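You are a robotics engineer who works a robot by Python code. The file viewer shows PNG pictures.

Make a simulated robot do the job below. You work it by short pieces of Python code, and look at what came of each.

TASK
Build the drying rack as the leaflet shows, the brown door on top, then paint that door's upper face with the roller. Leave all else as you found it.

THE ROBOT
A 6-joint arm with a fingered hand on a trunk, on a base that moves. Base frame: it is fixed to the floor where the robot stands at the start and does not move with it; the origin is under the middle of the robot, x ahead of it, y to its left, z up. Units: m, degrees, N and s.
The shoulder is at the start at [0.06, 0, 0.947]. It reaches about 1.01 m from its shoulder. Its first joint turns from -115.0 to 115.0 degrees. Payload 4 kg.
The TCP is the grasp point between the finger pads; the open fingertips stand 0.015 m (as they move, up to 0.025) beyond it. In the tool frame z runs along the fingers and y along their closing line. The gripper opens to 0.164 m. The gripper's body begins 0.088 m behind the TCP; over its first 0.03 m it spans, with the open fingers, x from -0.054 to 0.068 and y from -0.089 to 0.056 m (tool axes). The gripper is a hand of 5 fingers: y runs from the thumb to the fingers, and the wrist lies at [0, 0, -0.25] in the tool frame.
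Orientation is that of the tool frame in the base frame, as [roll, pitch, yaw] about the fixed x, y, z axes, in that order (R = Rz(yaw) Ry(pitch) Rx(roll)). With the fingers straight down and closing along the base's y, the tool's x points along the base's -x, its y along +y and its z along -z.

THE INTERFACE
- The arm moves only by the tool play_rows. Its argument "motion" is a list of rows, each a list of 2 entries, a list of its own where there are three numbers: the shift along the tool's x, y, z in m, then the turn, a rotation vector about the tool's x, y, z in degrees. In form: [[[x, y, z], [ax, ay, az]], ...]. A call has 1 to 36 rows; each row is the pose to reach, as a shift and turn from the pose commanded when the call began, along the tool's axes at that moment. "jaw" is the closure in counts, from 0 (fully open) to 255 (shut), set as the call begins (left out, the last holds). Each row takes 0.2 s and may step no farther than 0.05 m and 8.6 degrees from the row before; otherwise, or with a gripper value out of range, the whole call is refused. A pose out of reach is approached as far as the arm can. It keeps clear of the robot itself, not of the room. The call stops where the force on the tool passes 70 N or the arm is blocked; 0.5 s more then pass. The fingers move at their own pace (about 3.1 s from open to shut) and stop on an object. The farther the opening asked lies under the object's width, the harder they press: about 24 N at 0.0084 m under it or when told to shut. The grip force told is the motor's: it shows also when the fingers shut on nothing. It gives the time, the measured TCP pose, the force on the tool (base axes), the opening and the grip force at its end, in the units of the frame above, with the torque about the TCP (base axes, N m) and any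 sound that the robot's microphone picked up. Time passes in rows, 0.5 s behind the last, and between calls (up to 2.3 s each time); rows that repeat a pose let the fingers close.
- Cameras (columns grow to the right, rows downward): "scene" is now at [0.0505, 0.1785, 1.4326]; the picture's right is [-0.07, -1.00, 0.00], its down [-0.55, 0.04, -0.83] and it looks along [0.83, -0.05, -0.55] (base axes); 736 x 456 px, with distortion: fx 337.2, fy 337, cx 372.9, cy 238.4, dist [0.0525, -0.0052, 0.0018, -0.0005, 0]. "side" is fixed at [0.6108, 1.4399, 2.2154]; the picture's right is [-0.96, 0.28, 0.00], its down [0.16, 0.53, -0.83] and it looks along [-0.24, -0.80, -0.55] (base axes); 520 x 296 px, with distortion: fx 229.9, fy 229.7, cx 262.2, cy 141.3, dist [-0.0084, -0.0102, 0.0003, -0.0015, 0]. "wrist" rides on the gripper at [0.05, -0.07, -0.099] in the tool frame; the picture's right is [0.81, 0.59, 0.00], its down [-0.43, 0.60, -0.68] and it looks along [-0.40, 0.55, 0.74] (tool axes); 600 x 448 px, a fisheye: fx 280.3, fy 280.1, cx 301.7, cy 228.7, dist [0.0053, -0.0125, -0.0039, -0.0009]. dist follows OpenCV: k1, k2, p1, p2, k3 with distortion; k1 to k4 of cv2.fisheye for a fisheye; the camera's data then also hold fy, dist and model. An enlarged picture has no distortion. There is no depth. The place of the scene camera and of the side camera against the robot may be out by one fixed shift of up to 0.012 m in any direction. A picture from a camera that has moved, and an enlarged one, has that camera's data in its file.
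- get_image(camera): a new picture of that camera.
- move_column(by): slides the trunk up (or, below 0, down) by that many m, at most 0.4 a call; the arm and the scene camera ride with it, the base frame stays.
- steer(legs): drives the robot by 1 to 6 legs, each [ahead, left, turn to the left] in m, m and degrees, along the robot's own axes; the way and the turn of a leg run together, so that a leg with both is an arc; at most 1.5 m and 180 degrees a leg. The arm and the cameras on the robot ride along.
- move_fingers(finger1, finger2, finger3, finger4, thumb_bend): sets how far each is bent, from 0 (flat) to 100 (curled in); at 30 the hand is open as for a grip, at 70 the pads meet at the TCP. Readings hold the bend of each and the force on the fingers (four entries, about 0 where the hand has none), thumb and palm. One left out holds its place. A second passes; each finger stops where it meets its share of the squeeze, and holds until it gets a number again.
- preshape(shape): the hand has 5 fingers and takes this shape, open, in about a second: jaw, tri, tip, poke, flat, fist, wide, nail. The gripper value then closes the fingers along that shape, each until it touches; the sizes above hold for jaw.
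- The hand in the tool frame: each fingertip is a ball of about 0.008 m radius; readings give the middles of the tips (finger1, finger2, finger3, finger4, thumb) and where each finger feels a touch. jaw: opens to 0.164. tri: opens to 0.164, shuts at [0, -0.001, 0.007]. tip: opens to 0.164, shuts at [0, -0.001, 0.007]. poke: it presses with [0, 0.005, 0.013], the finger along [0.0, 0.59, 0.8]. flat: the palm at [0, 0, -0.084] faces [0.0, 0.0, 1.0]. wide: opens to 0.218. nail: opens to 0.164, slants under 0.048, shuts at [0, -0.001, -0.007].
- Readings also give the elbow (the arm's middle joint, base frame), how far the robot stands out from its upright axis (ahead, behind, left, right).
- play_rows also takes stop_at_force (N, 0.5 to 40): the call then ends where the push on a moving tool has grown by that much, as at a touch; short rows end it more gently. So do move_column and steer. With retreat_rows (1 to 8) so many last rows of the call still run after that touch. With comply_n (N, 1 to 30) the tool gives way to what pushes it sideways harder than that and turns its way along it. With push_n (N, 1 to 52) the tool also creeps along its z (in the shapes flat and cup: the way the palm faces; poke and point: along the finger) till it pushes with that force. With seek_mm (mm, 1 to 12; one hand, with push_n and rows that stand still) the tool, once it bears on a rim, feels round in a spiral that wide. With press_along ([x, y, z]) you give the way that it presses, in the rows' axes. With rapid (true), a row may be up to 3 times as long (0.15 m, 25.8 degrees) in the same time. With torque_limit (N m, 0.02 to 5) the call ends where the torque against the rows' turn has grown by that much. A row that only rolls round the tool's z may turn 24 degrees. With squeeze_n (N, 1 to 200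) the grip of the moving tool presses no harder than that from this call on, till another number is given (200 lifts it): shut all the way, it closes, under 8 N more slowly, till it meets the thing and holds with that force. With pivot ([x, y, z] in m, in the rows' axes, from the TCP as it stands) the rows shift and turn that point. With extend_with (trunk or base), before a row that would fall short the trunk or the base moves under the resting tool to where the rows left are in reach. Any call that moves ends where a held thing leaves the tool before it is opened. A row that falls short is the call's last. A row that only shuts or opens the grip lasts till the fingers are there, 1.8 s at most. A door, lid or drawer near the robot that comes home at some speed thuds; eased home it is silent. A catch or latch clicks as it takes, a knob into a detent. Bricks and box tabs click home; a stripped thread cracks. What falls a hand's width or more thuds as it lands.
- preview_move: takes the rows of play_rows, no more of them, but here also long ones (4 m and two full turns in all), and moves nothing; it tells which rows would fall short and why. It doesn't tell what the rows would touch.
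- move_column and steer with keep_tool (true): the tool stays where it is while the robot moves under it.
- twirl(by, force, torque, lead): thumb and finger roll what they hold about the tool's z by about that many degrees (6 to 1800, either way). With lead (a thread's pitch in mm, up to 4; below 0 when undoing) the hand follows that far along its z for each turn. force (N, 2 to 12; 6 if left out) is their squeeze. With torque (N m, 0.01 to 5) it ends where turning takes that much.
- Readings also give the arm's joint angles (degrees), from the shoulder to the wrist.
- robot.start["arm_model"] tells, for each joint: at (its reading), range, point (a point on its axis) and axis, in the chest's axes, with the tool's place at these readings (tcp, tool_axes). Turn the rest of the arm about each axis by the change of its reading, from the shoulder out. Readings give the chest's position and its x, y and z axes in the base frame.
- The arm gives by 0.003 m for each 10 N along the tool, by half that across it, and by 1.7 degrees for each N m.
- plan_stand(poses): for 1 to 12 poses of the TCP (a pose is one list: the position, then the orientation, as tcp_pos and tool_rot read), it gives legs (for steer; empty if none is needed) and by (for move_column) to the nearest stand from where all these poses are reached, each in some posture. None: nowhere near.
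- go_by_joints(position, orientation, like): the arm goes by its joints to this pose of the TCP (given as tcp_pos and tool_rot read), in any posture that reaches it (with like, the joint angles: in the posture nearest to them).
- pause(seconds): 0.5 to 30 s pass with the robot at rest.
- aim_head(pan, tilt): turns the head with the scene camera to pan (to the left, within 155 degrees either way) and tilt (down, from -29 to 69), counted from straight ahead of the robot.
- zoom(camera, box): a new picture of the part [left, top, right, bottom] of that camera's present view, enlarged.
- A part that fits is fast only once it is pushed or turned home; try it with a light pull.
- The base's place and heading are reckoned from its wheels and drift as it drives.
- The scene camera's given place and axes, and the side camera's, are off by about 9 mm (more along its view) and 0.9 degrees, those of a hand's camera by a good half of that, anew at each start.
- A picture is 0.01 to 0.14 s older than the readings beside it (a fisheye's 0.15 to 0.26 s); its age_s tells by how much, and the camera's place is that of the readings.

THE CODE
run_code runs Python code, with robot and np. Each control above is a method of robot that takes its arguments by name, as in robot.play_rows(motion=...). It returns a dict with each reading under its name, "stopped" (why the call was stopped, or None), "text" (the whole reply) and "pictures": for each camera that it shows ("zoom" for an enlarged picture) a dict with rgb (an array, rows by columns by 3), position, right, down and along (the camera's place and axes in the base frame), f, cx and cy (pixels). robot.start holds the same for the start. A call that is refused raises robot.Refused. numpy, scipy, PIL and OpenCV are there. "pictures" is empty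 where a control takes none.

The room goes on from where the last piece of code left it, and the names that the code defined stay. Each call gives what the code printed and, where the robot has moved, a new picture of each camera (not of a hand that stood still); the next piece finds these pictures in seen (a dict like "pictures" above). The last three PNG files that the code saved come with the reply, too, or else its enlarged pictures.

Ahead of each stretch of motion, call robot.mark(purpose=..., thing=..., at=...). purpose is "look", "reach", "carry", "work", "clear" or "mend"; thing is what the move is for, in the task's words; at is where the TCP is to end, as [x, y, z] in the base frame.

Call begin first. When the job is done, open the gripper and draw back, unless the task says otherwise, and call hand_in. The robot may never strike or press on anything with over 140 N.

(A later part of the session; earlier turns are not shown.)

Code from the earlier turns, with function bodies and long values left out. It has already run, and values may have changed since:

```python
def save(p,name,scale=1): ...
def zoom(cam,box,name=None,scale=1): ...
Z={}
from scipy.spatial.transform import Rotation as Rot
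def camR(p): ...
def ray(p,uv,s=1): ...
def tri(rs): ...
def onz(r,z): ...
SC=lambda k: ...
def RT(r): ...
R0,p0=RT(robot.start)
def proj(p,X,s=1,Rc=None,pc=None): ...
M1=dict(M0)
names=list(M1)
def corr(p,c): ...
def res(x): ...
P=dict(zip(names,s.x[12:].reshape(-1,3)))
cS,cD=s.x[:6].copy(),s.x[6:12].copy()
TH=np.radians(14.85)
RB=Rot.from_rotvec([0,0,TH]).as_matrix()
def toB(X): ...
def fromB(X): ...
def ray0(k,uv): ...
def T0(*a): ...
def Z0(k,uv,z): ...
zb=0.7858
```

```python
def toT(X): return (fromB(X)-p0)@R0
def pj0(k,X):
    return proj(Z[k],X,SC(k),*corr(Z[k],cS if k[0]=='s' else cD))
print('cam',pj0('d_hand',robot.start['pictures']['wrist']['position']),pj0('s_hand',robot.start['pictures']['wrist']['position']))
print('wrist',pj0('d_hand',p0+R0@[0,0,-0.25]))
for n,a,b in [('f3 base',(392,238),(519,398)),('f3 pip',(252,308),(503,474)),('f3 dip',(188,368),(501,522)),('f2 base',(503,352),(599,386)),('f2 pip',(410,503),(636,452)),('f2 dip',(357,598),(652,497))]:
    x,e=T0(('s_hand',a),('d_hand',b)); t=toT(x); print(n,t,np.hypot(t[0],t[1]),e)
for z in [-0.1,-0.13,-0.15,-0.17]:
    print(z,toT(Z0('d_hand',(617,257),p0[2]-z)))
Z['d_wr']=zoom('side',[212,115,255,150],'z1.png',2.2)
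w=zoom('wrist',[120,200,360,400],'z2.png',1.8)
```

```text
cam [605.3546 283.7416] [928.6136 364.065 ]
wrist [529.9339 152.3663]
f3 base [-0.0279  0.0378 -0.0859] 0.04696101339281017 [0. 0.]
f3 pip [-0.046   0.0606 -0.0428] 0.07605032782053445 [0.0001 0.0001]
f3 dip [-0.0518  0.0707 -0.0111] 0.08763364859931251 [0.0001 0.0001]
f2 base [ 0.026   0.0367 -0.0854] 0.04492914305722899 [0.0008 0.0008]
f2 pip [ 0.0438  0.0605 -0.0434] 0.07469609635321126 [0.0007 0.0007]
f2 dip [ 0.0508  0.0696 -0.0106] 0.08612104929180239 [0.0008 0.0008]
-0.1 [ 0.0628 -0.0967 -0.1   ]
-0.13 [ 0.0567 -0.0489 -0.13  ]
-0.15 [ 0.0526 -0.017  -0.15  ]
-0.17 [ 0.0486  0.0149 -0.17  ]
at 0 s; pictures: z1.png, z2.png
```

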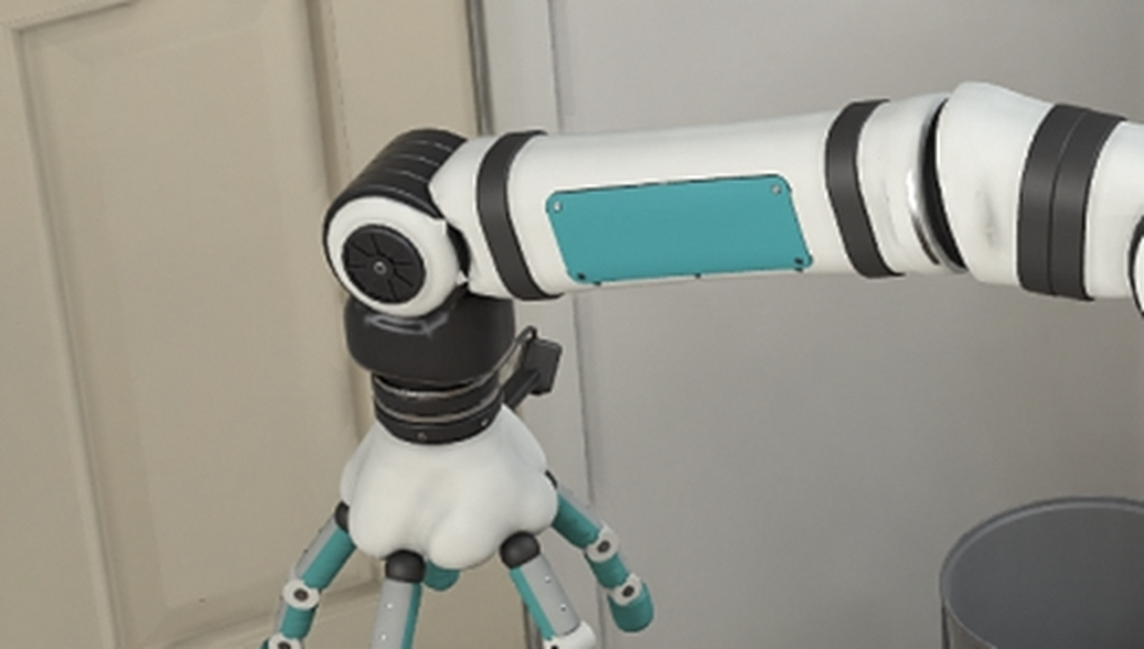

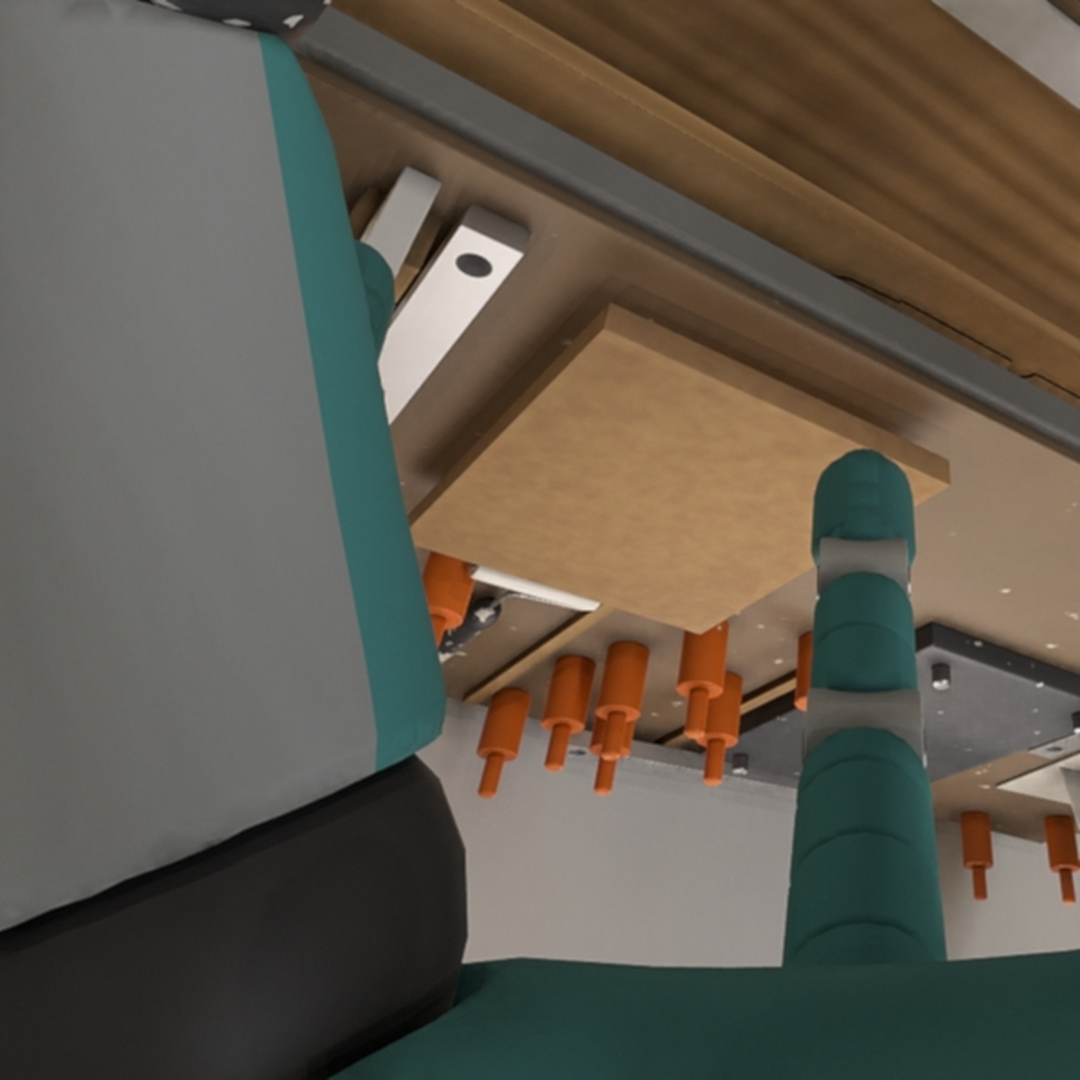

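```python
def onplaneB(k,uv,ax,val):
    o,d=ray0(k,uv);o=toB(o);d=toB(d); return o+d*(val-o[ax])/d[ax]
for q in [(871,613),(946,429),(1049,180)]: print(onplaneB('s_front',q,1,-0.598))
print(T0(('s_leaf',(278,706)),('d_all',(815,540))))
print('gussets',Z0('s_leaf',(545,265),0.789),Z0('s_leaf',(558,437),0.789))
print('sill bottom',onplaneB('s_sill',(953,152),0,1.1394),'sample door',onplaneB('s_sill',(962,262),0,1.175))
# spacer dims
for nm,q in [('H top',(239,470)),('H shoulder',(246,541)),('H bottom front',(253,677))]: print(nm,onplaneB('s_sp',q,0,0.8729 if 'front' not in nm else 0.8729-0.0175))
a=onplaneB('s_sp',(196,545),0,0.8729);b=onplaneB('s_sp',(296,537),0,0.8729);print(a,b,np.linalg.norm(a-b))
a=onplaneB('s_sp',(219,480),0,0.8729);b=onplaneB('s_sp',(262,477),0,0.8729);print(a,b,np.linalg.norm(a-b))
a=Z0('s_brown',(1093,489),0.8);b=Z0('s_brown',(1143,485),0.8);print('hole',np.linalg.norm(a-b))
a=Z0('s_brown',(1117,538),0.8);b=Z0('s_doorsb',(462,574),0.8);print('bar w',a,b,onplaneB('s_brown',(1112,570),0,a[0]))
a=Z0('s_doorst',(704,543),0.9851);b=Z0('s_doorst',(750,533),0.9851);print('door t',a,b)
print(onplaneB('s_brown',(403,712),0,0.6085))
lib=r'''
import numpy as np
from scipy.spatial.transform import Rotation as Rot, Slerp
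from scipy.optimize import least_squares
L=np.linalg.norm
def rv(a): return Rot.from_rotvec(a).as_matrix()
def Rz(d): return rv([0,0,np.radians(d)])
def Ry(d): return rv([0,np.radians(d),0])
def Rx(d): return rv([np.radians(d),0,0])
AM=robot.start['arm_model']
JI=[0,1,3,4,5,6]
AX=np.array([AM['axis'][i] for i in JI]);AX/=L(AX,axis=1)[:,None]
PT=np.array([AM['point'][i] for i in JI]);Q0=np.array([AM['at'][i] for i in JI]);QR=np.array([AM['range'][i] for i in JI])
TR=np.array(AM['tool_axes']).T;TP=np.array(AM['tcp'])
def fk(q):
    R=np.eye(3);t=np.zeros(3);fr=[]
    for i in range(6):
        Ri=rv(AX[i]*np.radians(q[i]-Q0[i])); t=R@(PT[i]-Ri@PT[i])+t; R=R@Ri; fr.append((R,t))
    return R@TR,R@TP+t,fr
def ik(R,p,st,q0):
    # st=(u,v,heading,chest z) in the bench frame
    Rc=Rz(st[2]);pc=np.array([st[0],st[1],st[3]]);Rl=Rc.T@R;pl=Rc.T@(p-pc)
    def f(q):
        a,b,_=fk(q);return np.r_[(b-pl)*1000,np.degrees(Rot.from_matrix(a.T@Rl).as_rotvec())*3]
    s=least_squares(f,np.clip(q0,QR[:,0]+.01,QR[:,1]-.01),bounds=(QR[:,0],QR[:,1]),xtol=1e-6,ftol=1e-6,max_nfev=40)
    return s.x,L(s.fun)
def seg(a,b,r,n): return [np.r_[a+(b-a)*t,r] for t in np.linspace(0,1,n)]
def arm_spheres(q,st):
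    _,_,fr=fk(q);Rc=Rz(st[2]);pc=np.array([st[0],st[1],st[3]])
    T=lambda i,x:Rc@(fr[i][0]@x+fr[i][1])+pc
    S=seg(T(1,PT[1]),T(1,PT[2]),0.058,8)+seg(T(2,PT[2]-AX[2]*.03),T(2,PT[2]+AX[2]*.03),0.06,3)
    S+=seg(T(2,PT[3]-AX[3]*0.1),T(2,PT[4]),0.043,14)+seg(T(3,PT[4]-AX[4]*.022),T(3,PT[4]+AX[4]*.022),0.042,3)
    return np.array(S)
FA=np.radians([-18,54,126,198,-90])
def finger_chain(r):
    z=np.interp(r,[-0.02,0.008,0.02,0.03,0.045,0.06,0.075,0.09,0.105,0.118],[-0.012,0.007,0.0115,0.0138,0.015,0.0148,0.012,0.007,-0.002,-0.012])
    b=np.array([0.045,-0.087]);t=np.array([r,z]);c=t-b;l=L(c);e=c/l;n=np.array([e[1],-e[0]])
    h=np.interp(r,[0.008,0.09,0.118],[0.0125,0.008,0.005])
    return [b,b+e*l*0.5+n*h,b+e*l*0.825+n*h*0.5,t]
def hand_spheres(rs):
    S=[];tag=[]
    for i,(a,r) in enumerate(zip(FA,np.broadcast_to(rs,5))):
        ch=[np.array([c[0]*np.cos(a),c[0]*np.sin(a),c[1]]) for c in finger_chain(r)]
        s=seg(ch[0],ch[1],0.0105,7)+seg(ch[1],ch[2],0.0095,5)[1:]+seg(ch[2],ch[3],0.0083,4)[1:];S+=s;tag+=['f%d'%(i+1)]*(len(s)-3)+['t%d'%(i+1)]*3
    for a in np.radians(np.arange(0,360,18)):
        S+=[[0.038*np.cos(a),0.038*np.sin(a),-0.102,0.018],[0.028*np.cos(a),0.028*np.sin(a),-0.125,0.022]];tag+=['body']*2
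    S+=[[0,0,-0.11,0.026],[0.018,0,-0.102,0.018],[-0.018,0,-0.102,0.018],[0,0,-0.155,0.036],[0,0,-0.175,0.036],[0,0,-0.2,0.043],[0,0,-0.22,0.043]];tag+=['body']*7
    S+=[[0.056,-0.079,-0.109,0.022],[0.04,-0.055,-0.125,0.014]];tag+=['cam']*2
    return np.array(S),tag
OB={}
def box(lo,hi): lo=np.array(lo,float);hi=np.array(hi,float);return ('b',(lo+hi)/2,np.eye(3),(hi-lo)/2)
def sdf(o,X):
    if o[0]=='b':
        q=np.abs((X-o[1])@o[2])-o[3]; return L(np.maximum(q,0),axis=1)+np.minimum(q.max(1),0)
    if o[0]=='c':
        _,c,r,z0,z1=o;q=np.c_[L(X[:,:2]-c,axis=1)-r,np.abs(X[:,2]-(z0+z1)/2)-(z1-z0)/2];return L(np.maximum(q,0),axis=1)+np.minimum(q.max(1),0)
    return np.min([sdf(k,X) for k in o[1]],axis=0)
def spacer(u,v,z): c=np.array([u,v]);return ('u',[('c',c,0.0178,z,z+0.045),('c',c,0.0072,z+0.045,z+0.0735)])
def barob(a,b):
    a=np.array(a,float);b=np.array(b,float);x=(b-a)/L(b-a);y=np.cross([0,0,1],x);y/=L(y);z=np.cross(x,y)
    return ('b',(a+b)/2-z*0.007,np.array([x,y,z]).T,np.array([0.15,0.0145,0.007]))
def clear(R,p,rs,q=None,st=None,skip=(),extra=None,n=4):
    S,tag=hand_spheres(rs)
    if extra is not None: S=np.r_[S,extra];tag=tag+['held']*len(extra)
    S=np.c_[S[:,:3]@R.T+p,S[:,3]]
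    if q is not None: A=arm_spheres(q,st);S=np.r_[S,A];tag=tag+['arm']*len(A)
    out=[]
    for k,o in OB.items():
        if k in skip: continue
        d=sdf(o,S[:,:3])-S[:,3];i=d.argmin();out.append((round(float(d[i]),4),k,tag[i]))
    return sorted(out)[:n]
DOWN=np.diag([-1.,1,-1])
def ori(yaw,tilt=0,tdir=0):
    # fingers down, closing line turned by yaw from +v; then the fingers lean by tilt toward the direction tdir
    return Rz(tdir)@Ry(-tilt)@Rz(-tdir)@Rz(yaw)@DOWN
'''
exec(lib)
zb=0.7858
OB['bench']=box([0.58,-0.618,0.75],[1.19,0.573,zb]);OB['wall']=box([1.193,-2,0],[1.5,2,2.5]);OB['sill']=box([1.139,-0.287,1.04],[1.3,1.5,1.079])
OB['sample']=box([1.172,-0.62,0.96],[1.3,-0.288,1.45])
a,b,c=np.array([0.6198,0.3486,1.0505]),np.array([1.0349,0.3891,1.0519]),np.array([0.6064,0.4984,0.7899])
x=(b-a)/L(b-a);y=(c-a)-x*((c-a)@x);ly=L(y);y/=ly
OB['leaf']=('u',[('b',(b+c)/2,np.array([x,y,np.cross(x,y)]).T,np.array([L(b-a)/2,ly/2,0.004])),('b',np.array([0.826,0.422,0.788]),Rz(5.5),np.array([0.21,0.093,0.003])),('b',np.array([0.83,0.40,0.85]),Rz(5.5),np.array([0.13,0.065,0.065]))])
OB['plate']=box([0.797,0.044,zb],[1.104,0.253,0.803])
SP={k:toB(P[k])[:2] for k in 'ABCDEFGHIJK'};SP['L']=np.array([1.0824,0.4833])
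for k,v in SP.items(): OB[k]=spacer(*v,zb)
BARS={'b0':([0.6418,0.2778,0.8],[0.9004,0.2826,0.8]),'b2':([1.1426,-0.0508,0.8109],[1.1477,0.2084,0.8]),'b3':([1.1275,-0.5373,0.8],[1.1378,-0.2777,0.8]),'b4':([0.6313,-0.3673,0.8],[0.8907,-0.3638,0.8]),'b5':([0.6434,-0.4517,0.8],[0.9039,-0.4589,0.8]),'b6':([0.663,-0.556,0.8],[0.9227,-0.5556,0.8])}
for k,v in BARS.items(): OB[k]=barob(*v)
OB['stick1']=box([0.87,0.021,zb],[1.146,0.033,0.7925]);OB['stick2']=box([0.869,-0.161,zb],[1.146,-0.149,0.7925])
OB['tray']=('u',[box([0.935,-0.535,zb],[1.108,-0.305,0.865]),box([0.94,-0.31,zb],[1.09,-0.268,0.85])])
OB['roller']=('u',[box([0.95,-0.23,zb],[1.07,-0.207,0.809]),box([0.859,-0.258,zb],[0.891,-0.172,0.82])])
OB['brown']=box([0.6085,-0.312,0.803],[0.846,-0.1125,0.821])
OB['d1']=box([0.609,-0.414,zb],[0.848,-0.3956,0.9852]);OB['d2']=box([0.609,-0.504,zb],[0.848,-0.4859,0.9852])
OB['hold1']=box([0.625,-0.427,zb],[0.83,-0.382,0.82]);OB['hold2']=box([0.625,-0.517,zb],[0.83,-0.472,0.82])
STUD={'nr':np.array([0.8208,0.0737]),'nl':np.array([0.8208,0.2237]),'fr':np.array([1.0804,0.0735]),'fl':np.array([1.0804,0.2235])}
print(fk(Q0)[:2])
```

```text
[ 0.5955 -0.598   0.06  ]
[ 0.5969 -0.598   0.3719]
[ 0.5971 -0.598   0.689 ]
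(array([0.6326, 0.5501, 0.6586]), array([0.0183, 0.0183]))
gussets [0.958  0.3521 0.789 ] [0.7067 0.3274 0.789 ]
sill bottom [ 1.1394 -0.2863  1.0488] sample door [ 1.175  -0.3149  0.9284]
H top [0.8729 0.0023 0.8593]
H shoulder [0.8729 0.0016 0.8309]
H bottom front [0.8554 0.0058 0.789 ]
[0.8729 0.018  0.8331] [ 0.8729 -0.0149  0.8287] 0.03315409490424484
[0.8729 0.0089 0.8569] [ 0.8729 -0.005   0.8549] 0.014053702727390937
hole 0.016380016984638698
bar w [ 0.6113 -0.3533  0.8   ] [ 0.6111 -0.3805  0.8   ] [ 0.6113 -0.3546  0.7862]
door t [ 0.6089 -0.3956  0.9851] [ 0.6091 -0.4104  0.9851]
[ 0.6085 -0.1138  0.8068]
(array([[-1.    ,  0.0001,  0.0008],
       [ 0.0001,  1.    ,  0.    ],
       [-0.0008,  0.    , -1.    ]]), array([ 0.4468, -0.2611,  0.0354]))
at 0 s; pictures: none, as the robot has not moved
```

```python
def spacer(u,v,z): c=np.array([u,v]);return ('u',[('c',c,0.017,z,z+0.045),('c',c,0.0072,z+0.045,z+0.0735)])
for k,v in SP.items(): OB[k]=spacer(*v,zb)
OB['sill']=box([1.139,-0.287,1.046],[1.3,1.5,1.079]);OB['sample']=box([1.172,-0.62,0.925],[1.3,-0.288,1.45])
OB['d1']=box([0.609,-0.411,zb],[0.848,-0.3956,0.9852]);OB['d2']=box([0.609,-0.501,zb],[0.848,-0.4859,0.9852])
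qn=np.array([0,60,50,0,60,0.])
def radial(st,p):
    sh=np.array(st[:2])+0.06*Rz(st[2])[:2,0]; d=np.array(p[:2])-sh; return np.degrees(np.arctan2(d[1],d[0])),L(d)
for st in [(0.268,0.03,0,1.13),(0.268,0.08,0,1.13)]:
  print(st)
  for k,v in list(SP.items())+list(STUD.items()):
    p=np.r_[v,zb+0.04+(0.017 if k in STUD else 0)];a,d=radial(st,p)
    for t in [0,5,8,10,12,15,18,21,25,30,35,40]:
        q,e=ik(ori(-90,t,a),p,st,qn)
        if e<0.1 and q[2]>12 : break
    print(k,round(a),round(d,3),'tilt',t,q.round(0),round(e,1))
```

```text
(0.268, 0.03, 0, 1.13)
A -11 0.81 tilt 12 [ 11.  87.  13.  -0.  67. -11.] 0.0
B -18 0.808 tilt 12 [ 18.  84.  20.  -0.  64. -18.] 0.0
C -7 0.735 tilt 0 [ 7. 73. 40. -0. 67. -7.] 0.0
D -12 0.716 tilt 0 [ 12.  68.  50.  -0.  62. -12.] 0.0
E -11 0.664 tilt 0 [ 11.  58.  69.  -0.  53. -11.] 0.0
F -4 0.656 tilt 0 [ 4. 56. 72. -0. 52. -4.] 0.0
G -10 0.585 tilt 0 [ 10.  46.  91.  -0.  43. -10.] 0.0
H -3 0.546 tilt 0 [  3.  42. 100.  -0.  39.  -3.] 0.0
I -27 0.649 tilt 0 [ 27.  55.  74.  -0.  51. -27.] 0.0
J 18 0.809 tilt 12 [-18.  85.  18.   0.  65.  18.] 0.0
K 25 0.887 tilt 35 [-25.  81.  31.   0.  33.  25.] 0.0
L 31 0.88 tilt 30 [-31.  89.  14.   0.  47.  31.] 0.0
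nr 5 0.495 tilt 0 [ -5.  34. 111.   0.  35.   5.] 0.0
nl 21 0.53 tilt 0 [-21.  38. 103.   0.  39.  21.] 0.0
fr 3 0.754 tilt 0 [-3. 79. 26.  0. 75.  3.] 0.0
fl 14 0.777 tilt 5 [-14.  80.  24.   0.  71.  14.] 0.0
(0.268, 0.08, 0, 1.13)
A -15 0.821 tilt 15 [ 15.  85.  19.  -0.  61. -15.] 0.0
B -21 0.824 tilt 18 [ 21.  79.  31.  -0.  53. -21.] 0.0
C -11 0.743 tilt 0 [ 11.  75.  35.  -0.  69. -11.] 0.0
D -16 0.728 tilt 0 [ 16.  71.  44.  -0.  65. -16.] 0.0
E -15 0.676 tilt 0 [ 15.  59.  66.  -0.  55. -15.] 0.0
F -8 0.661 tilt 0 [ 8. 57. 70. -0. 53. -8.] 0.0
G -15 0.596 tilt 0 [ 15.  48.  88.  -0.  44. -15.] 0.0
H -8 0.55 tilt 0 [ 8. 42. 99. -0. 39. -8.] 0.0
I -31 0.673 tilt 0 [ 31.  59.  67.  -0.  54. -31.] 0.0
J 15 0.795 tilt 10 [-15.  80.  27.   0.  63.  15.] 0.0
K 22 0.867 tilt 30 [-22.  79.  33.   0.  38.  22.] 0.0
L 28 0.855 tilt 25 [-28.  82.  27.   0.  47.  28.] 0.0
nr -1 0.493 tilt 0 [  1.  34. 111.  -0.  35.  -1.] 0.0
nl 16 0.513 tilt 0 [-16.  36. 107.   0.  37.  16.] 0.0
fr 0 0.752 tilt 0 [ 0. 78. 27. -0. 74. -0.] 0.0
fl 11 0.766 tilt 5 [-11.  74.  35.   0.  66.  11.] 0.0
at 0 s; pictures: none, as the robot has not moved
```

```python
def brief(r,keys=('t','stopped','tcp_pos','tool_rot','force','ft_torque','grip_width','grip_force','bend','finger forces','joint angles','robot x, y, heading','chest position')):
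    print({k:r.get(k) for k in keys})
tgt=fromB([0.268,0.05,0])
robot.mark(purpose='reach',thing='spacers of the drying rack',at=list(map(float,fromB([0.268+0.447,0.05-0.261,1.166]))))
r=robot.move_column(by=0.185);brief(r)
x,y,h=r['robot x, y, heading'];dth=14.85-h
d=Rz(-h-dth/2)@(tgt-[x,y,0])/np.sinc(np.radians(dth/2)/np.pi)
print(d,dth)
r=robot.steer(legs=[[float(d[0]),float(d[1]),float(dth)]]);print(r['text'])
r=robot.aim_head(pan=-12,tilt=52);print(r['text'])
```

```text
{'t': 2.8, 'stopped': None, 'tcp_pos': [0.4479, -0.2611, 1.166], 'tool_rot': [-180.0, -0.1, 179.9], 'force': [-0.2, 0.6, 0.6], 'ft_torque': [-0.03, 0.03, 0.0], 'grip_width': 0.1641, 'grip_force': 0.1, 'bend': [30.0, 30.0, 30.0, 30.0, 30.0], 'finger forces': [0.0, 0.0, 0.1, 0.1, 0.1, 0.0], 'joint angles': [34.0, 4.4, 0.0, 100.0, 0.0, 75.6, -124.0], 'robot x, y, heading': [-0.0003, -0.0008, 0.1], 'chest position': [-0.0, 0.0002, 1.1303]}
[0.2605 0.085  0.    ] 14.75
t: 5.5
tcp_pos: [0.7471, -0.0218, 1.1657]
tool_rot: [-180.0, -0.1, -165.5]
force: [-0.1, 1.0, 0.5]
ft_torque: [0.02, 0.02, -0.03]
grip_width: 0.1641
grip_force: 0.0
shape: jaw
bend: [30.0, 30.0, 30.0, 30.0, 30.0]
finger forces: [0.0, 0.0, 0.1, 0.0, 0.0, 0.0]
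fingertips: [[0.0847, -0.0282, 0.0074], [0.0529, 0.0736, 0.0066], [-0.0529, 0.073, 0.007], [-0.0848, -0.0272, 0.0068], [0.0004, -0.0897, 0.0073]]
joint angles: [33.9, 4.4, 0.0, 99.9, 0.0, 75.7, -123.9]
elbow: [0.3697, 0.1134, 1.4798]
trunk travel left (down, up): [-0.658, 0.332]
robot x, y, heading: [0.2495, 0.1172, 14.4]
stands out: [0.545, 0.344, 0.315, 0.36]
chest position: [0.2486, 0.1198, 1.1302]
chest axes: [[0.968, 0.251, -0.0008], [-0.251, 0.968, -0.0001], [0.0007, 0.0003, 1.0]]
head pan, tilt: [-3.7, 33.4]
t: 6.7
tcp_pos: [0.7472, -0.0217, 1.1658]
tool_rot: [-180.0, -0.1, -165.5]
force: [-0.8, 0.1, 0.6]
ft_torque: [-0.03, 0.01, 0.0]
grip_width: 0.1641
grip_force: 0.0
shape: jaw
bend: [30.0, 30.0, 30.0, 30.0, 30.0]
finger forces: [0.0, 0.0, 0.0, 0.0, 0.0, 0.1]
fingertips: [[0.0847, -0.0282, 0.0074], [0.0529, 0.0736, 0.0066], [-0.0529, 0.073, 0.007], [-0.0848, -0.0272, 0.0068], [0.0004, -0.0897, 0.0073]]
joint angles: [33.9, 4.4, 0.0, 99.9, 0.0, 75.7, -123.9]
elbow: [0.3697, 0.1134, 1.4798]
trunk travel left (down, up): [-0.658, 0.332]
robot x, y, heading: [0.2495, 0.1172, 14.4]
stands out: [0.545, 0.344, 0.315, 0.36]
chest position: [0.2486, 0.1198, 1.1302]
chest axes: [[0.968, 0.251, -0.0008], [-0.251, 0.968, -0.0001], [0.0007, 0.0003, 1.0]]
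head pan, tilt: [-12.0, 52.0]
at 7 s; pictures: scene, wrist, side
```

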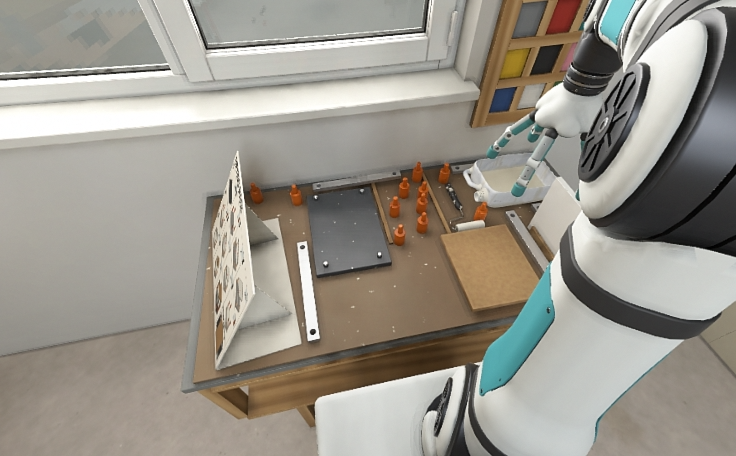

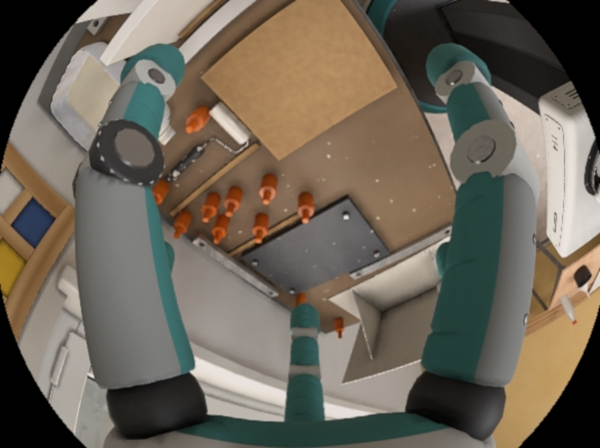

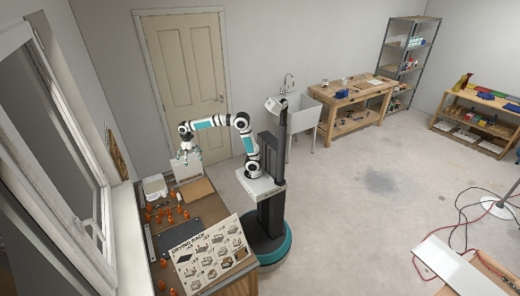

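```python
LAST=r
for rr,pic in [(robot.start,robot.start['pictures']['wrist']),(r,seen['wrist'])]:
    R,p=RT(rr); print((pic['position']-p)@R, np.degrees(Rot.from_matrix(R.T@camR(pic)).as_rotvec()))
V={}   # views
STAND=1; POSE=1
def view(cam,box,name=None,file=None,scale=1.6):
    full=robot.get_image(camera=cam)['pictures'][cam] if (cam,POSE) not in FULL else FULL[(cam,POSE)]
    FULL[(cam,POSE)]=full
    p=dict(full) if box is None else dict(robot.zoom(camera=cam,box=[int(round(b)) for b in box])['pictures']['zoom'])
    p.update(cam=cam,Rcam=camR(full),stand=STAND,pose=POSE,scale=scale)
    if name: V[name]=p
    if file: save(p,file,scale)
    return p
FULL={}
for k,p in Z.items():
    cam='scene' if k[0]=='s' else 'side'
    V[k]=dict(p,cam=cam,Rcam=camR(p),stand=0,pose=0,scale=SC(k))
V['w0']=dict(w,cam='wrist',Rcam=camR(robot.start['pictures']['wrist']),stand=0,pose=0,scale=1.8)
view('scene',[285,165,435,280],'s1_plate','z1.png')
view('scene',[385,150,508,250],'s1_sp','z2.png')
view('wrist',[170,130,400,330],'w1','z3.png',1.8)
for k in ['s1_plate','s1_sp','w1']: print({a:b for a,b in V[k].items() if a not in('rgb','Rcam')})
print({a:b for a,b in seen['wrist'].items() if a!='rgb'})
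print({a:b for a,b in seen['side'].items() if a!='rgb'})
```

```text
[ 0.0495 -0.0686 -0.0973] [-41.179  -13.319   34.2386]
[ 0.0507 -0.0682 -0.0981] [-41.1551 -13.4588  34.3122]
{'position': array([0.2343, 0.2875, 1.5832]), 'right': array([ 0.0439, -0.999 ,  0.0002]), 'down': array([-0.7878, -0.0348, -0.6149]), 'along': array([ 0.6144,  0.0268, -0.7886]), 'f': 1334.5, 'cx': 418.5, 'cy': 290.0, 'age_s': 0.019, 'cam': 'scene', 'stand': 1, 'pose': 1, 'scale': 1.6}
{'position': array([0.2343, 0.2875, 1.5832]), 'right': array([ 0.0439, -0.999 ,  0.0002]), 'down': array([-0.7878, -0.0348, -0.6149]), 'along': array([ 0.6144,  0.0268, -0.7886]), 'f': 1534.2, 'cx': 35.6, 'cy': 401.3, 'age_s': 0.019, 'cam': 'scene', 'stand': 1, 'pose': 1, 'scale': 1.6}
{'position': array([ 0.7154, -0.1004,  1.264 ]), 'right': array([-0.9302,  0.3671,  0.0002]), 'down': array([0.2705, 0.6851, 0.6763]), 'along': array([ 0.2482,  0.6292, -0.7366]), 'f': 654.2, 'cx': 349.0, 'cy': 296.1, 'age_s': 0.201, 'cam': 'wrist', 'stand': 1, 'pose': 1, 'scale': 1.8}
{'position': array([ 0.7154, -0.1004,  1.264 ]), 'right': array([-0.9302,  0.3671,  0.0002]), 'down': array([0.2705, 0.6851, 0.6763]), 'along': array([ 0.2482,  0.6292, -0.7366]), 'f': 280.3, 'cx': 301.7, 'cy': 228.7, 'fy': 280.1, 'dist': array([ 0.0053, -0.0125, -0.0039, -0.0009]), 'model': 'fisheye', 'age_s': 0.201}
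{'position': array([0.6108, 1.4399, 2.2154]), 'right': array([-0.9592,  0.2827,  0.    ]), 'down': array([ 0.1565,  0.5311, -0.8327]), 'along': array([-0.2354, -0.7987, -0.5537]), 'f': 229.9, 'cx': 262.2, 'cy': 141.3, 'fy': 229.7, 'dist': array([-0.0084, -0.0102,  0.0003, -0.0015,  0.    ]), 'model': 'radial', 'age_s': 0.066}
at 7 s; pictures: z1.png, z2.png, z3.png
```

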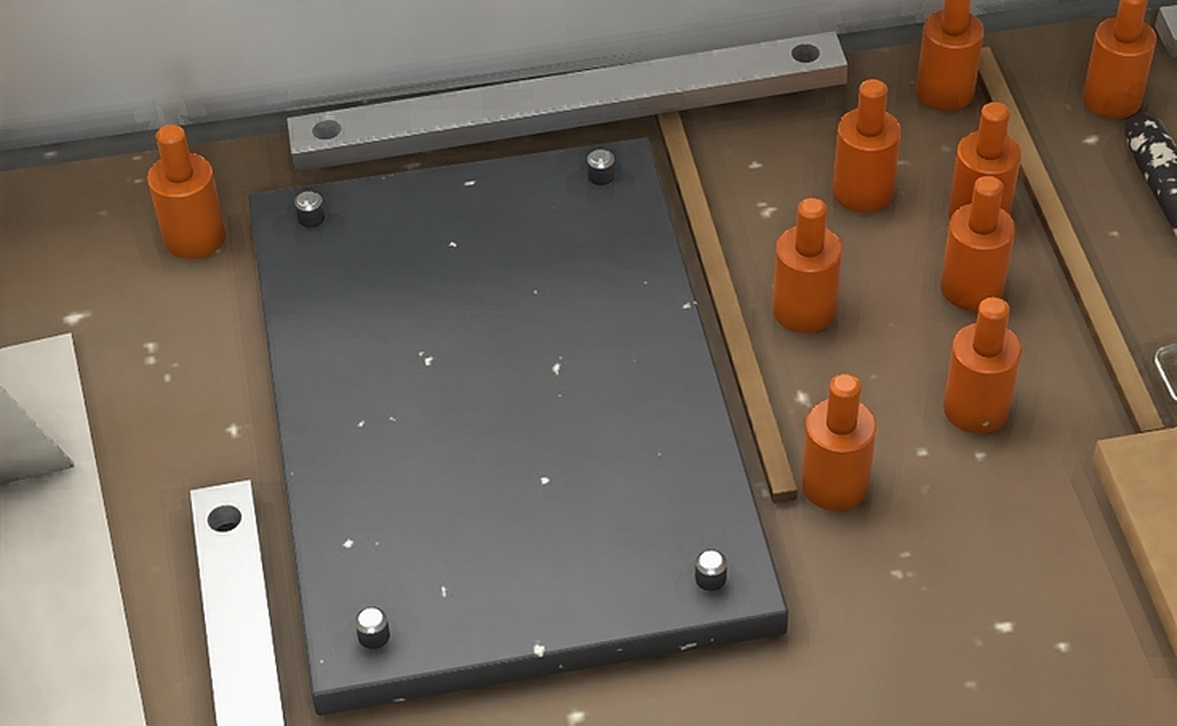

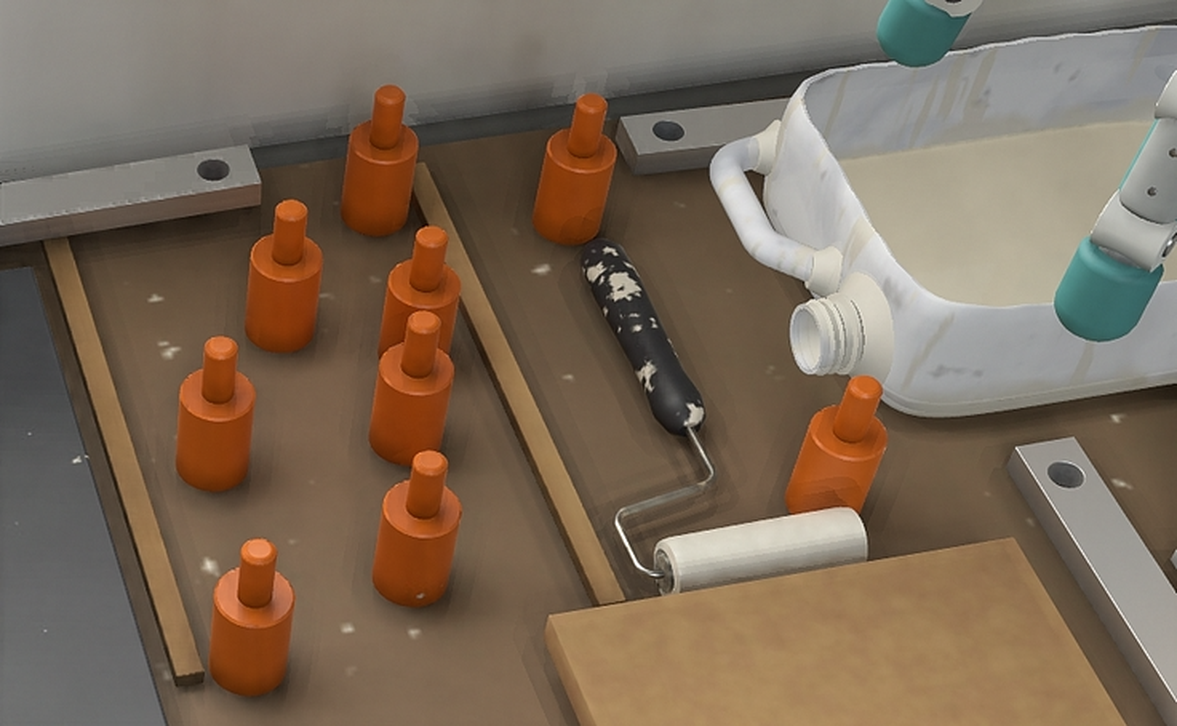

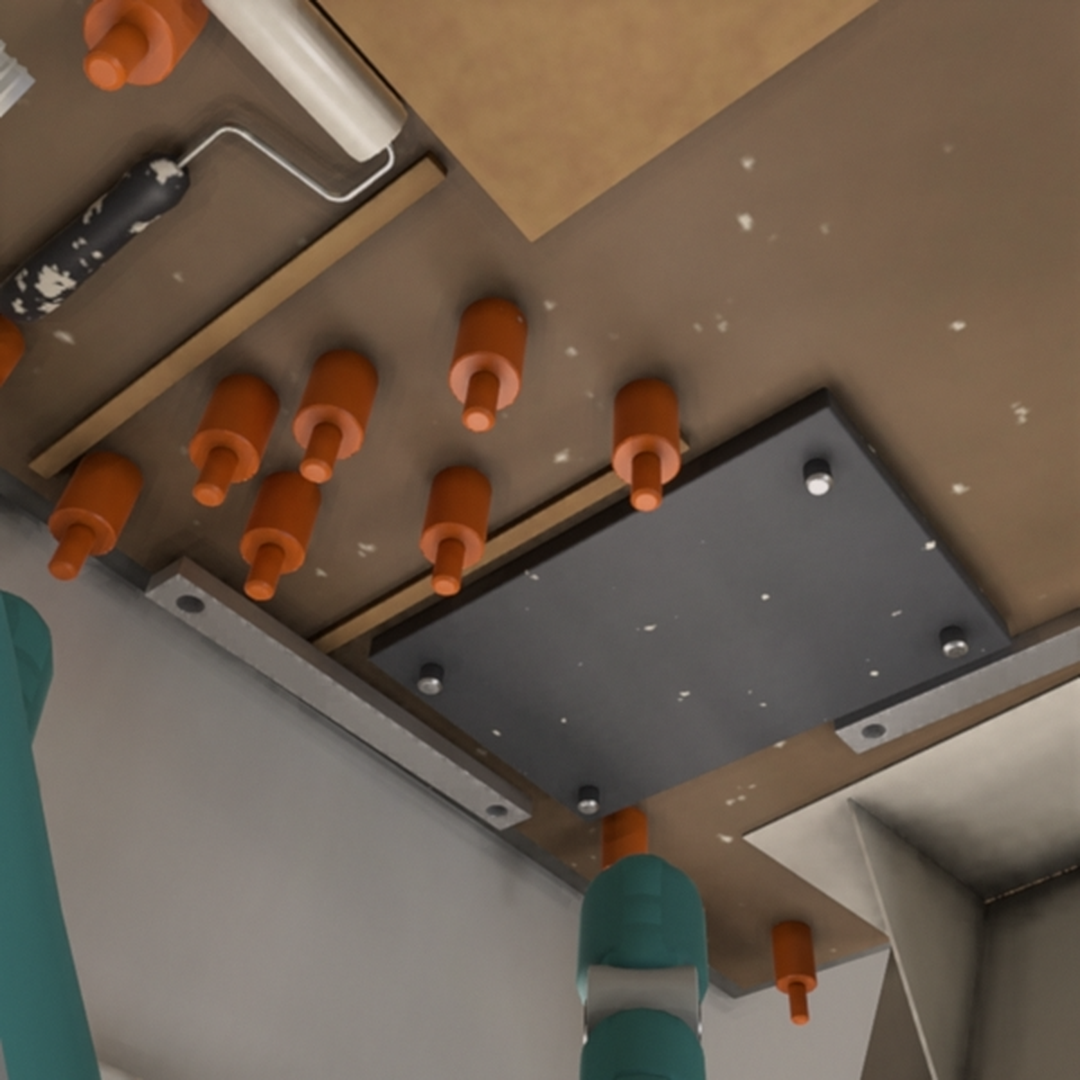

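```python
view('scene',[500,95,620,215],'s1_hand','z1.png')
view('side',[150,115,237,180],'d1_hand','z2.png',2.2)
view('scene',[290,250,480,350],'s1_front','z3.png')
OBS=[]
for k,v in M1.items():
    for a,b in v: OBS.append((a,k if not k.startswith('tip') else k+'@0',np.array(b,float),4 if k.startswith('tip') else 1.5))
def add(vw,d,sig=1.5):
    for k,b in d.items(): OBS.append((vw,k,np.array(b,float),sig))
add('s1_plate',{'J':(170,134),'stud_fl':(308,201),'stud_fr':(600,159),'stud_nl':(371,618),'stud_nr':(711,560),'barback_l':(326,130),'barback_r':(805,53),'C':(873,88),'D':(996,111),'E':(989,186),'F':(812,207),'G':(993,306),'H':(845,383),'b0_far':(224,518)})
add('s1_sp',{'A':(390,94),'B':(592,103),'C':(291,209),'D':(431,235),'E':(423,321),'F':(221,346),'G':(430,461),'H':(259,549),'I':(865,386),'bartray_l':(668,131),'bar1_far':(1066,475),'brown_fl':(549,616),'brown_fr':(1013,538),'barback_r':(213,170)})
add('w1',{'A':(63,570),'C':(260,590),'D':(208,494),'E':(315,470),'F':(446,586),'G':(478,420),'H':(645,500),'I':(103,71),'K':(800,1019),'stud_fl':(588,806),'stud_fr':(429,686),'stud_nl':(954,648),'stud_nr':(818,485),'barback_l':(497,811),'barback_r':(190,603),'b0_far':(874,731),'brown_fl':(533,242)})
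add('s_plate',{'b0_far':(190,508)})
R1,p1=RT(LAST); tips1=np.array(LAST['fingertips'])@R1.T+p1
print(proj(V['s1_hand'],tips1,1.6),proj(V['d1_hand'],tips1,2.2))
```

```text
[[774.9324 620.314 ]
 [396.7771 593.8492]
 [240.1125 367.0499]
 [476.1848 267.9449]
 [792.4403 404.876 ]] [[630.8593 376.6841]
 [632.6418 459.5915]
 [488.7158 507.1516]
 [408.6196 446.8233]
 [500.0102 369.51  ]]
at 7 s; pictures: z1.png, z2.png, z3.png
```

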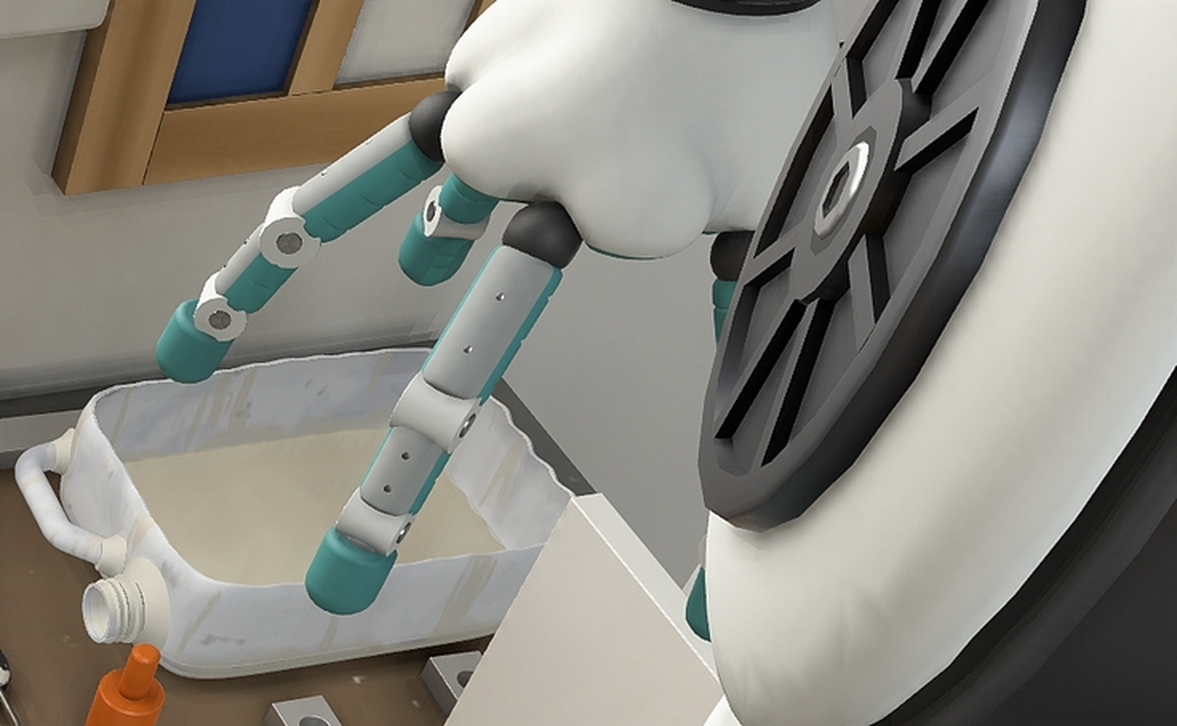

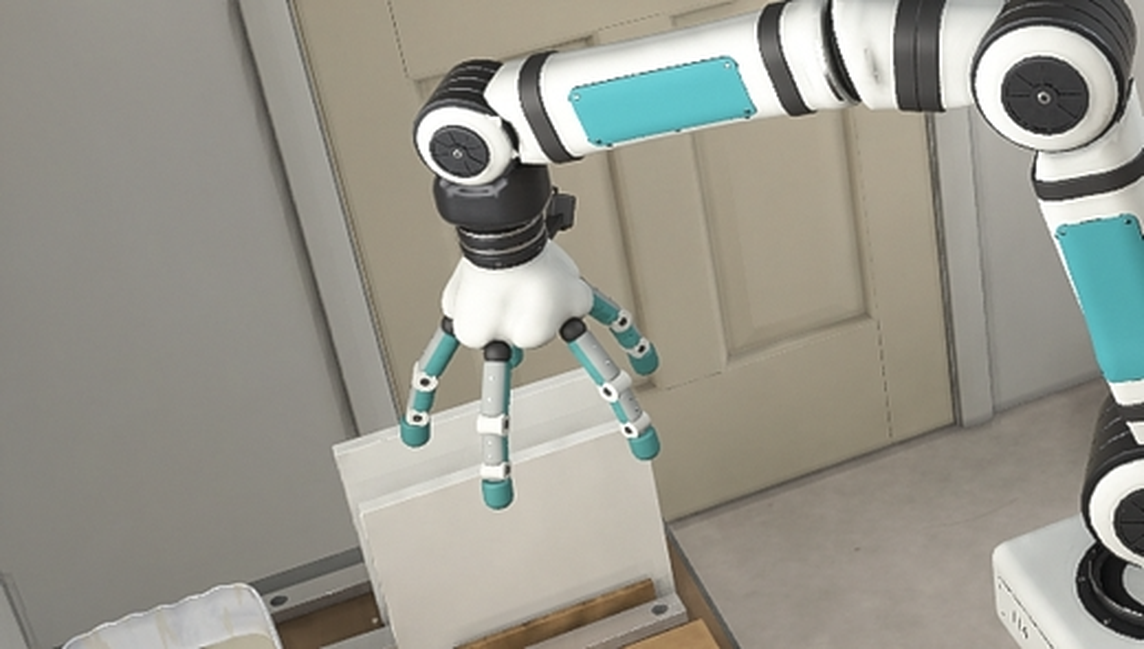

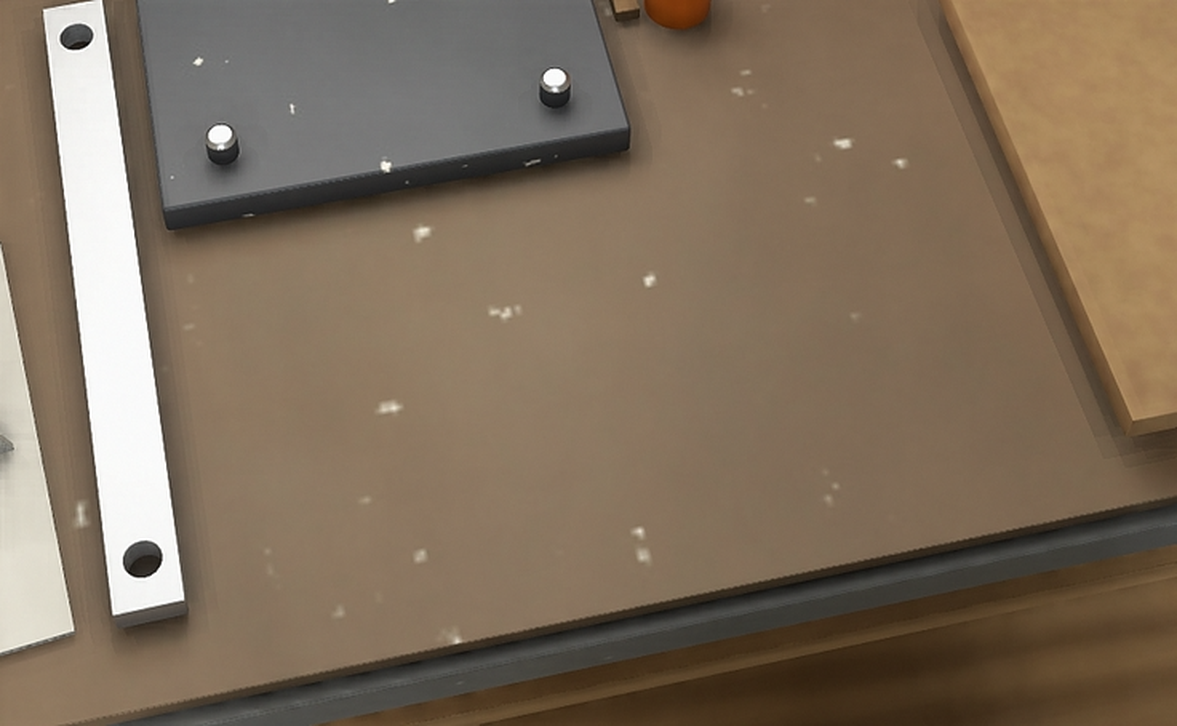

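```python
lib2=r'''
from scipy import ndimage as ndi
from scipy.sparse import lil_matrix
PAIRS=[]
def addpair(r,pic):
    R,p=RT(r); PAIRS.append(((pic['position']-p)@R,R.T@camR(pic)))
def Mrep():
    return Rot.from_matrix([b for a,b in PAIRS]).mean().as_matrix(),np.mean([a for a,b in PAIRS],axis=0)
def orth(R):
    u,_,vt=np.linalg.svd(R);return u@vt
def tool_from_cam(pic):
    Rm,tm=Mrep();R=orth(pic.get('Rcam',camR(pic)))@Rm.T;return R,np.array(pic['position'])-R@tm
CAL={'scene':np.zeros(9),'side':np.zeros(6),'wrist':np.zeros(6)}
STN={0:np.zeros(3)}
def O2W(st,S=None):
    s=(STN if S is None else S)[st]
    return rv([0,0,s[2]])@RB.T,np.array([s[0],s[1],0.])
def campose(p,C=None,S=None):
    c=(CAL if C is None else C)[p['cam']];Rc=p['Rcam']
    R=Rc@rv(c[:3])@Rc.T@camR(p);t=np.array(p['position'])+Rc@c[3:6]
    if len(c)>6:t=t+c[6:9]
    Rw,tw=O2W(0 if p['cam']=='side' else p['stand'],S)
    return Rw@R,Rw@t+tw
def pj(p,X): return proj(p,X,p['scale'],*campose(p))
def rayW(p,uv):
    R,t=campose(p);q=dict(p);q['right'],q['down'],q['along']=R.T;q['position']=t;return ray(q,uv,p['scale'])
def triW(*a):
    x,e=tri([rayW(V[k] if isinstance(k,str) else k,uv) for k,uv in a]);return x,np.round(e,4)
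def atz(k,uv,z): return onz(rayW(V[k] if isinstance(k,str) else k,uv),z)
PW={};TOOL={};TIPS={}
GROUPS={'sp':list('ABCDEFGHIJK'),'stud':['stud_fl','stud_fr','stud_nl','stud_nr'],'bar':['barback_l','bartray_l','bar1_far','bar1_near','b0_far'],'brown':['brown_fl','brown_fr','brown_nl','brown_nr'],'dt':['d1_fl','d1_nl','d2_fl','d2_nl'],'mat':['d1_nlb','d1_flb','d2_nlb'],'plate':[]}
def solveBA(verbose=True,fixpts=False):
    pts=[] if fixpts else [k for k in PW if any(o[1]==k for o in OBS)]
    sts=[k for k in STN if k!=0]
    x0=np.r_[CAL['scene'],CAL['side'],CAL['wrist'],np.ravel([STN[k] for k in sts]),np.ravel([PW[k] for k in pts])]
    n0=21+3*len(sts);byv={}
    for o in OBS: byv.setdefault(o[0],[]).append(o)
    def un(x):
        C={'scene':x[:9],'side':x[9:15],'wrist':x[15:21]};S={0:np.zeros(3)};S.update(zip(sts,x[21:n0].reshape(-1,3)));Q=dict(PW);Q.update(zip(pts,x[n0:].reshape(-1,3)));return C,S,Q
    def getp(k,S,Q):
        if '@' not in k: return Q[k]
        a,b=k.split('@');st,R,p=TOOL[int(b)];Rw,tw=O2W(st,S);return Rw@(R@TIPS[int(b)][int(a[3])-1]+p)+tw
    def f(x,rep=False):
        C,S,Q=un(x);o=[]
        for v,ob in byv.items():
            p=V[v];e=proj(p,np.array([getp(b[1],S,Q) for b in ob]),p['scale'],*campose(p,C,S))-np.array([b[2] for b in ob])
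            o.append((e/np.array([b[3] for b in ob])[:,None]).ravel())
            if rep: print(v,len(ob),'rms',np.sqrt((e**2).mean()).round(2),[(b[1],ee.round(1)) for b,ee in zip(ob,e) if L(ee)>2.2*b[3]])
        for g in GROUPS.values():
            z=np.array([Q[k][2] for k in g]);o.append((z-z.mean())/0.0002 if len(z) else [])
        for a,b in [('d1_nl','d1_nlb'),('d1_fl','d1_flb'),('d2_nl','d2_nlb')]: o.append((Q[a]-Q[b])[:2]/0.002)
        o.append([(Q['stud_fl']-Q['stud_fr'])@(Q['stud_nr']-Q['stud_fr'])/0.2/0.0003]);o.append((Q['stud_fl']-Q['stud_fr']-Q['stud_nl']+Q['stud_nr'])/0.0003)
        o+=[x[:3]/0.01,x[3:6]/0.007,x[6:9]/0.007,x[9:12]/0.01,x[12:15]/0.01,x[15:18]/0.006,x[18:21]/0.004,x[21:n0]/0.03]
        return np.concatenate(o)
    s=least_squares(f,x0,loss='soft_l1',x_scale=0.001,max_nfev=30)
    C,S,Q=un(s.x);CAL.update(C);STN.update(S);PW.update(Q)
    sd=np.sqrt(np.diag(np.linalg.pinv(s.jac.T@s.jac)))
    if verbose:
        f(s.x,True)
    for k in CAL: print(k,np.degrees(CAL[k][:3]).round(2),(CAL[k][3:]*1000).round(1))
    print('wrist sd',np.degrees(sd[15:18]).round(2),(sd[18:21]*1000).round(2));print({k:((v[:2]*1000).round(1),np.degrees(v[2]).round(2)) for k,v in STN.items()},(sd[21:n0]*1000).round(2))
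def blobs(p,X,rad=0.007):
    # centroid of the bright speck near the projection of X
    g=np.asarray(p['rgb']).astype(float)[:,:,2];s=p['scale']
    c=(pj(p,X)+0.5)/s-0.5;R,t=campose(p);rp=max(4,rad*p['f']/L(X-t))
    if (X-t)@R[:,2]<0.02: return None
    for it in range(4):
        w=int(rp*1.7)+1;x0,y0=int(round(c[0])),int(round(c[1]))
        if x0-w<0 or y0-w<0 or x0+w>=g.shape[1] or y0+w>=g.shape[0]: return None
        yy,xx=np.mgrid[y0-w:y0+w+1,x0-w:x0+w+1];a=g[y0-w:y0+w+1,x0-w:x0+w+1];d=np.hypot(xx-c[0],yy-c[1])
        ring=a[(d>rp)&(d<rp*1.6)];bg=np.median(ring);pk=a[d<=rp].max()-bg
        if pk<25: return None
        wt=np.clip(a-bg-0.3*pk,0,None)*(d<=rp);c=np.array([(wt*xx).sum(),(wt*yy).sum()])/wt.sum()
    if np.percentile(np.abs(ring-bg),93)>0.3*pk: return None
    return (c+0.5)*s-0.5
def addspecks(v,tol=0.003,sig=None):
    p=V[v];n=0;R,t=campose(p)
    OBS[:]=[o for o in OBS if not(o[0]==v and o[1].startswith('k'))]
    for k in GROUPS['plate']+GROUPS['mat']:
        if not k.startswith('k'): continue
        c=blobs(p,PW[k])
        if c is None: continue
        if L(onz(rayW(p,c),PW[k][2])-PW[k])<tol: OBS.append((v,k,c,sig or max(0.7,0.00025*p['f']*p['scale']/L(PW[k]-t))));n+=1
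    return n
'''
exec(lib2)
addpair(robot.start,robot.start['pictures']['wrist']);addpair(LAST,FULL[('wrist',1)])
TOOL[0]=(0,R0,p0);TOOL[1]=(1,R1,p1);TIPS[0]=TIPS[1]=np.array(LAST['fingertips'])
STN[1]=np.zeros(3);CAL['scene'][:6]=cS;CAL['side']=cD.copy()
for k in names:
    if not k.startswith('tip'): PW[k]=toB(P[k])
PW['b0_far']=np.array([0.9004,0.2826,0.8])
add('s1_hand',{'tip3@1':(188,352),'tip2@1':(342,577),'tip4@1':(428,257)},4)
add('d1_hand',{'tip1@1':(644,360),'tip2@1':(645,445),'tip3@1':(498,495),'tip4@1':(416,433)},3)
solveBA()
```

```text
s_sp 10 rms 0.51 []
d_mid 13 rms 0.77 []
s_left 2 rms 0.53 []
d_left 4 rms 0.83 []
s_plate 7 rms 0.7 []
s_brown 6 rms 0.51 []
d_doors 10 rms 0.86 []
s_doorst 4 rms 0.36 []
s_doorsb 3 rms 0.12 []
s_hand 3 rms 3.94 []
d_hand 5 rms 2.2 []
s1_plate 14 rms 0.56 []
s1_sp 14 rms 0.49 []
w1 17 rms 19.45 [('K', array([-111.7,  -19.2]))]
s1_hand 3 rms 1.57 []
d1_hand 4 rms 1.84 []
scene [ 0.23  0.13 -0.34] [ 9.8  1.7 -4.5 -5.  -4.2 -6.5]
side [-0.18 -0.29 -0.07] [-3.2  8.   9. ]
wrist [ 0.04 -0.55  0.04] [-0.7 -4.2  3. ]
wrist sd [0.16 0.18 0.15] [1.95 1.91 1.51]
{0: (array([0., 0.]), np.float64(0.0)), 1: (array([3.2, 2.5]), np.float64(0.13))} [2.22 1.29 1.34]
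at 7 s; pictures: none, as the robot has not moved
```

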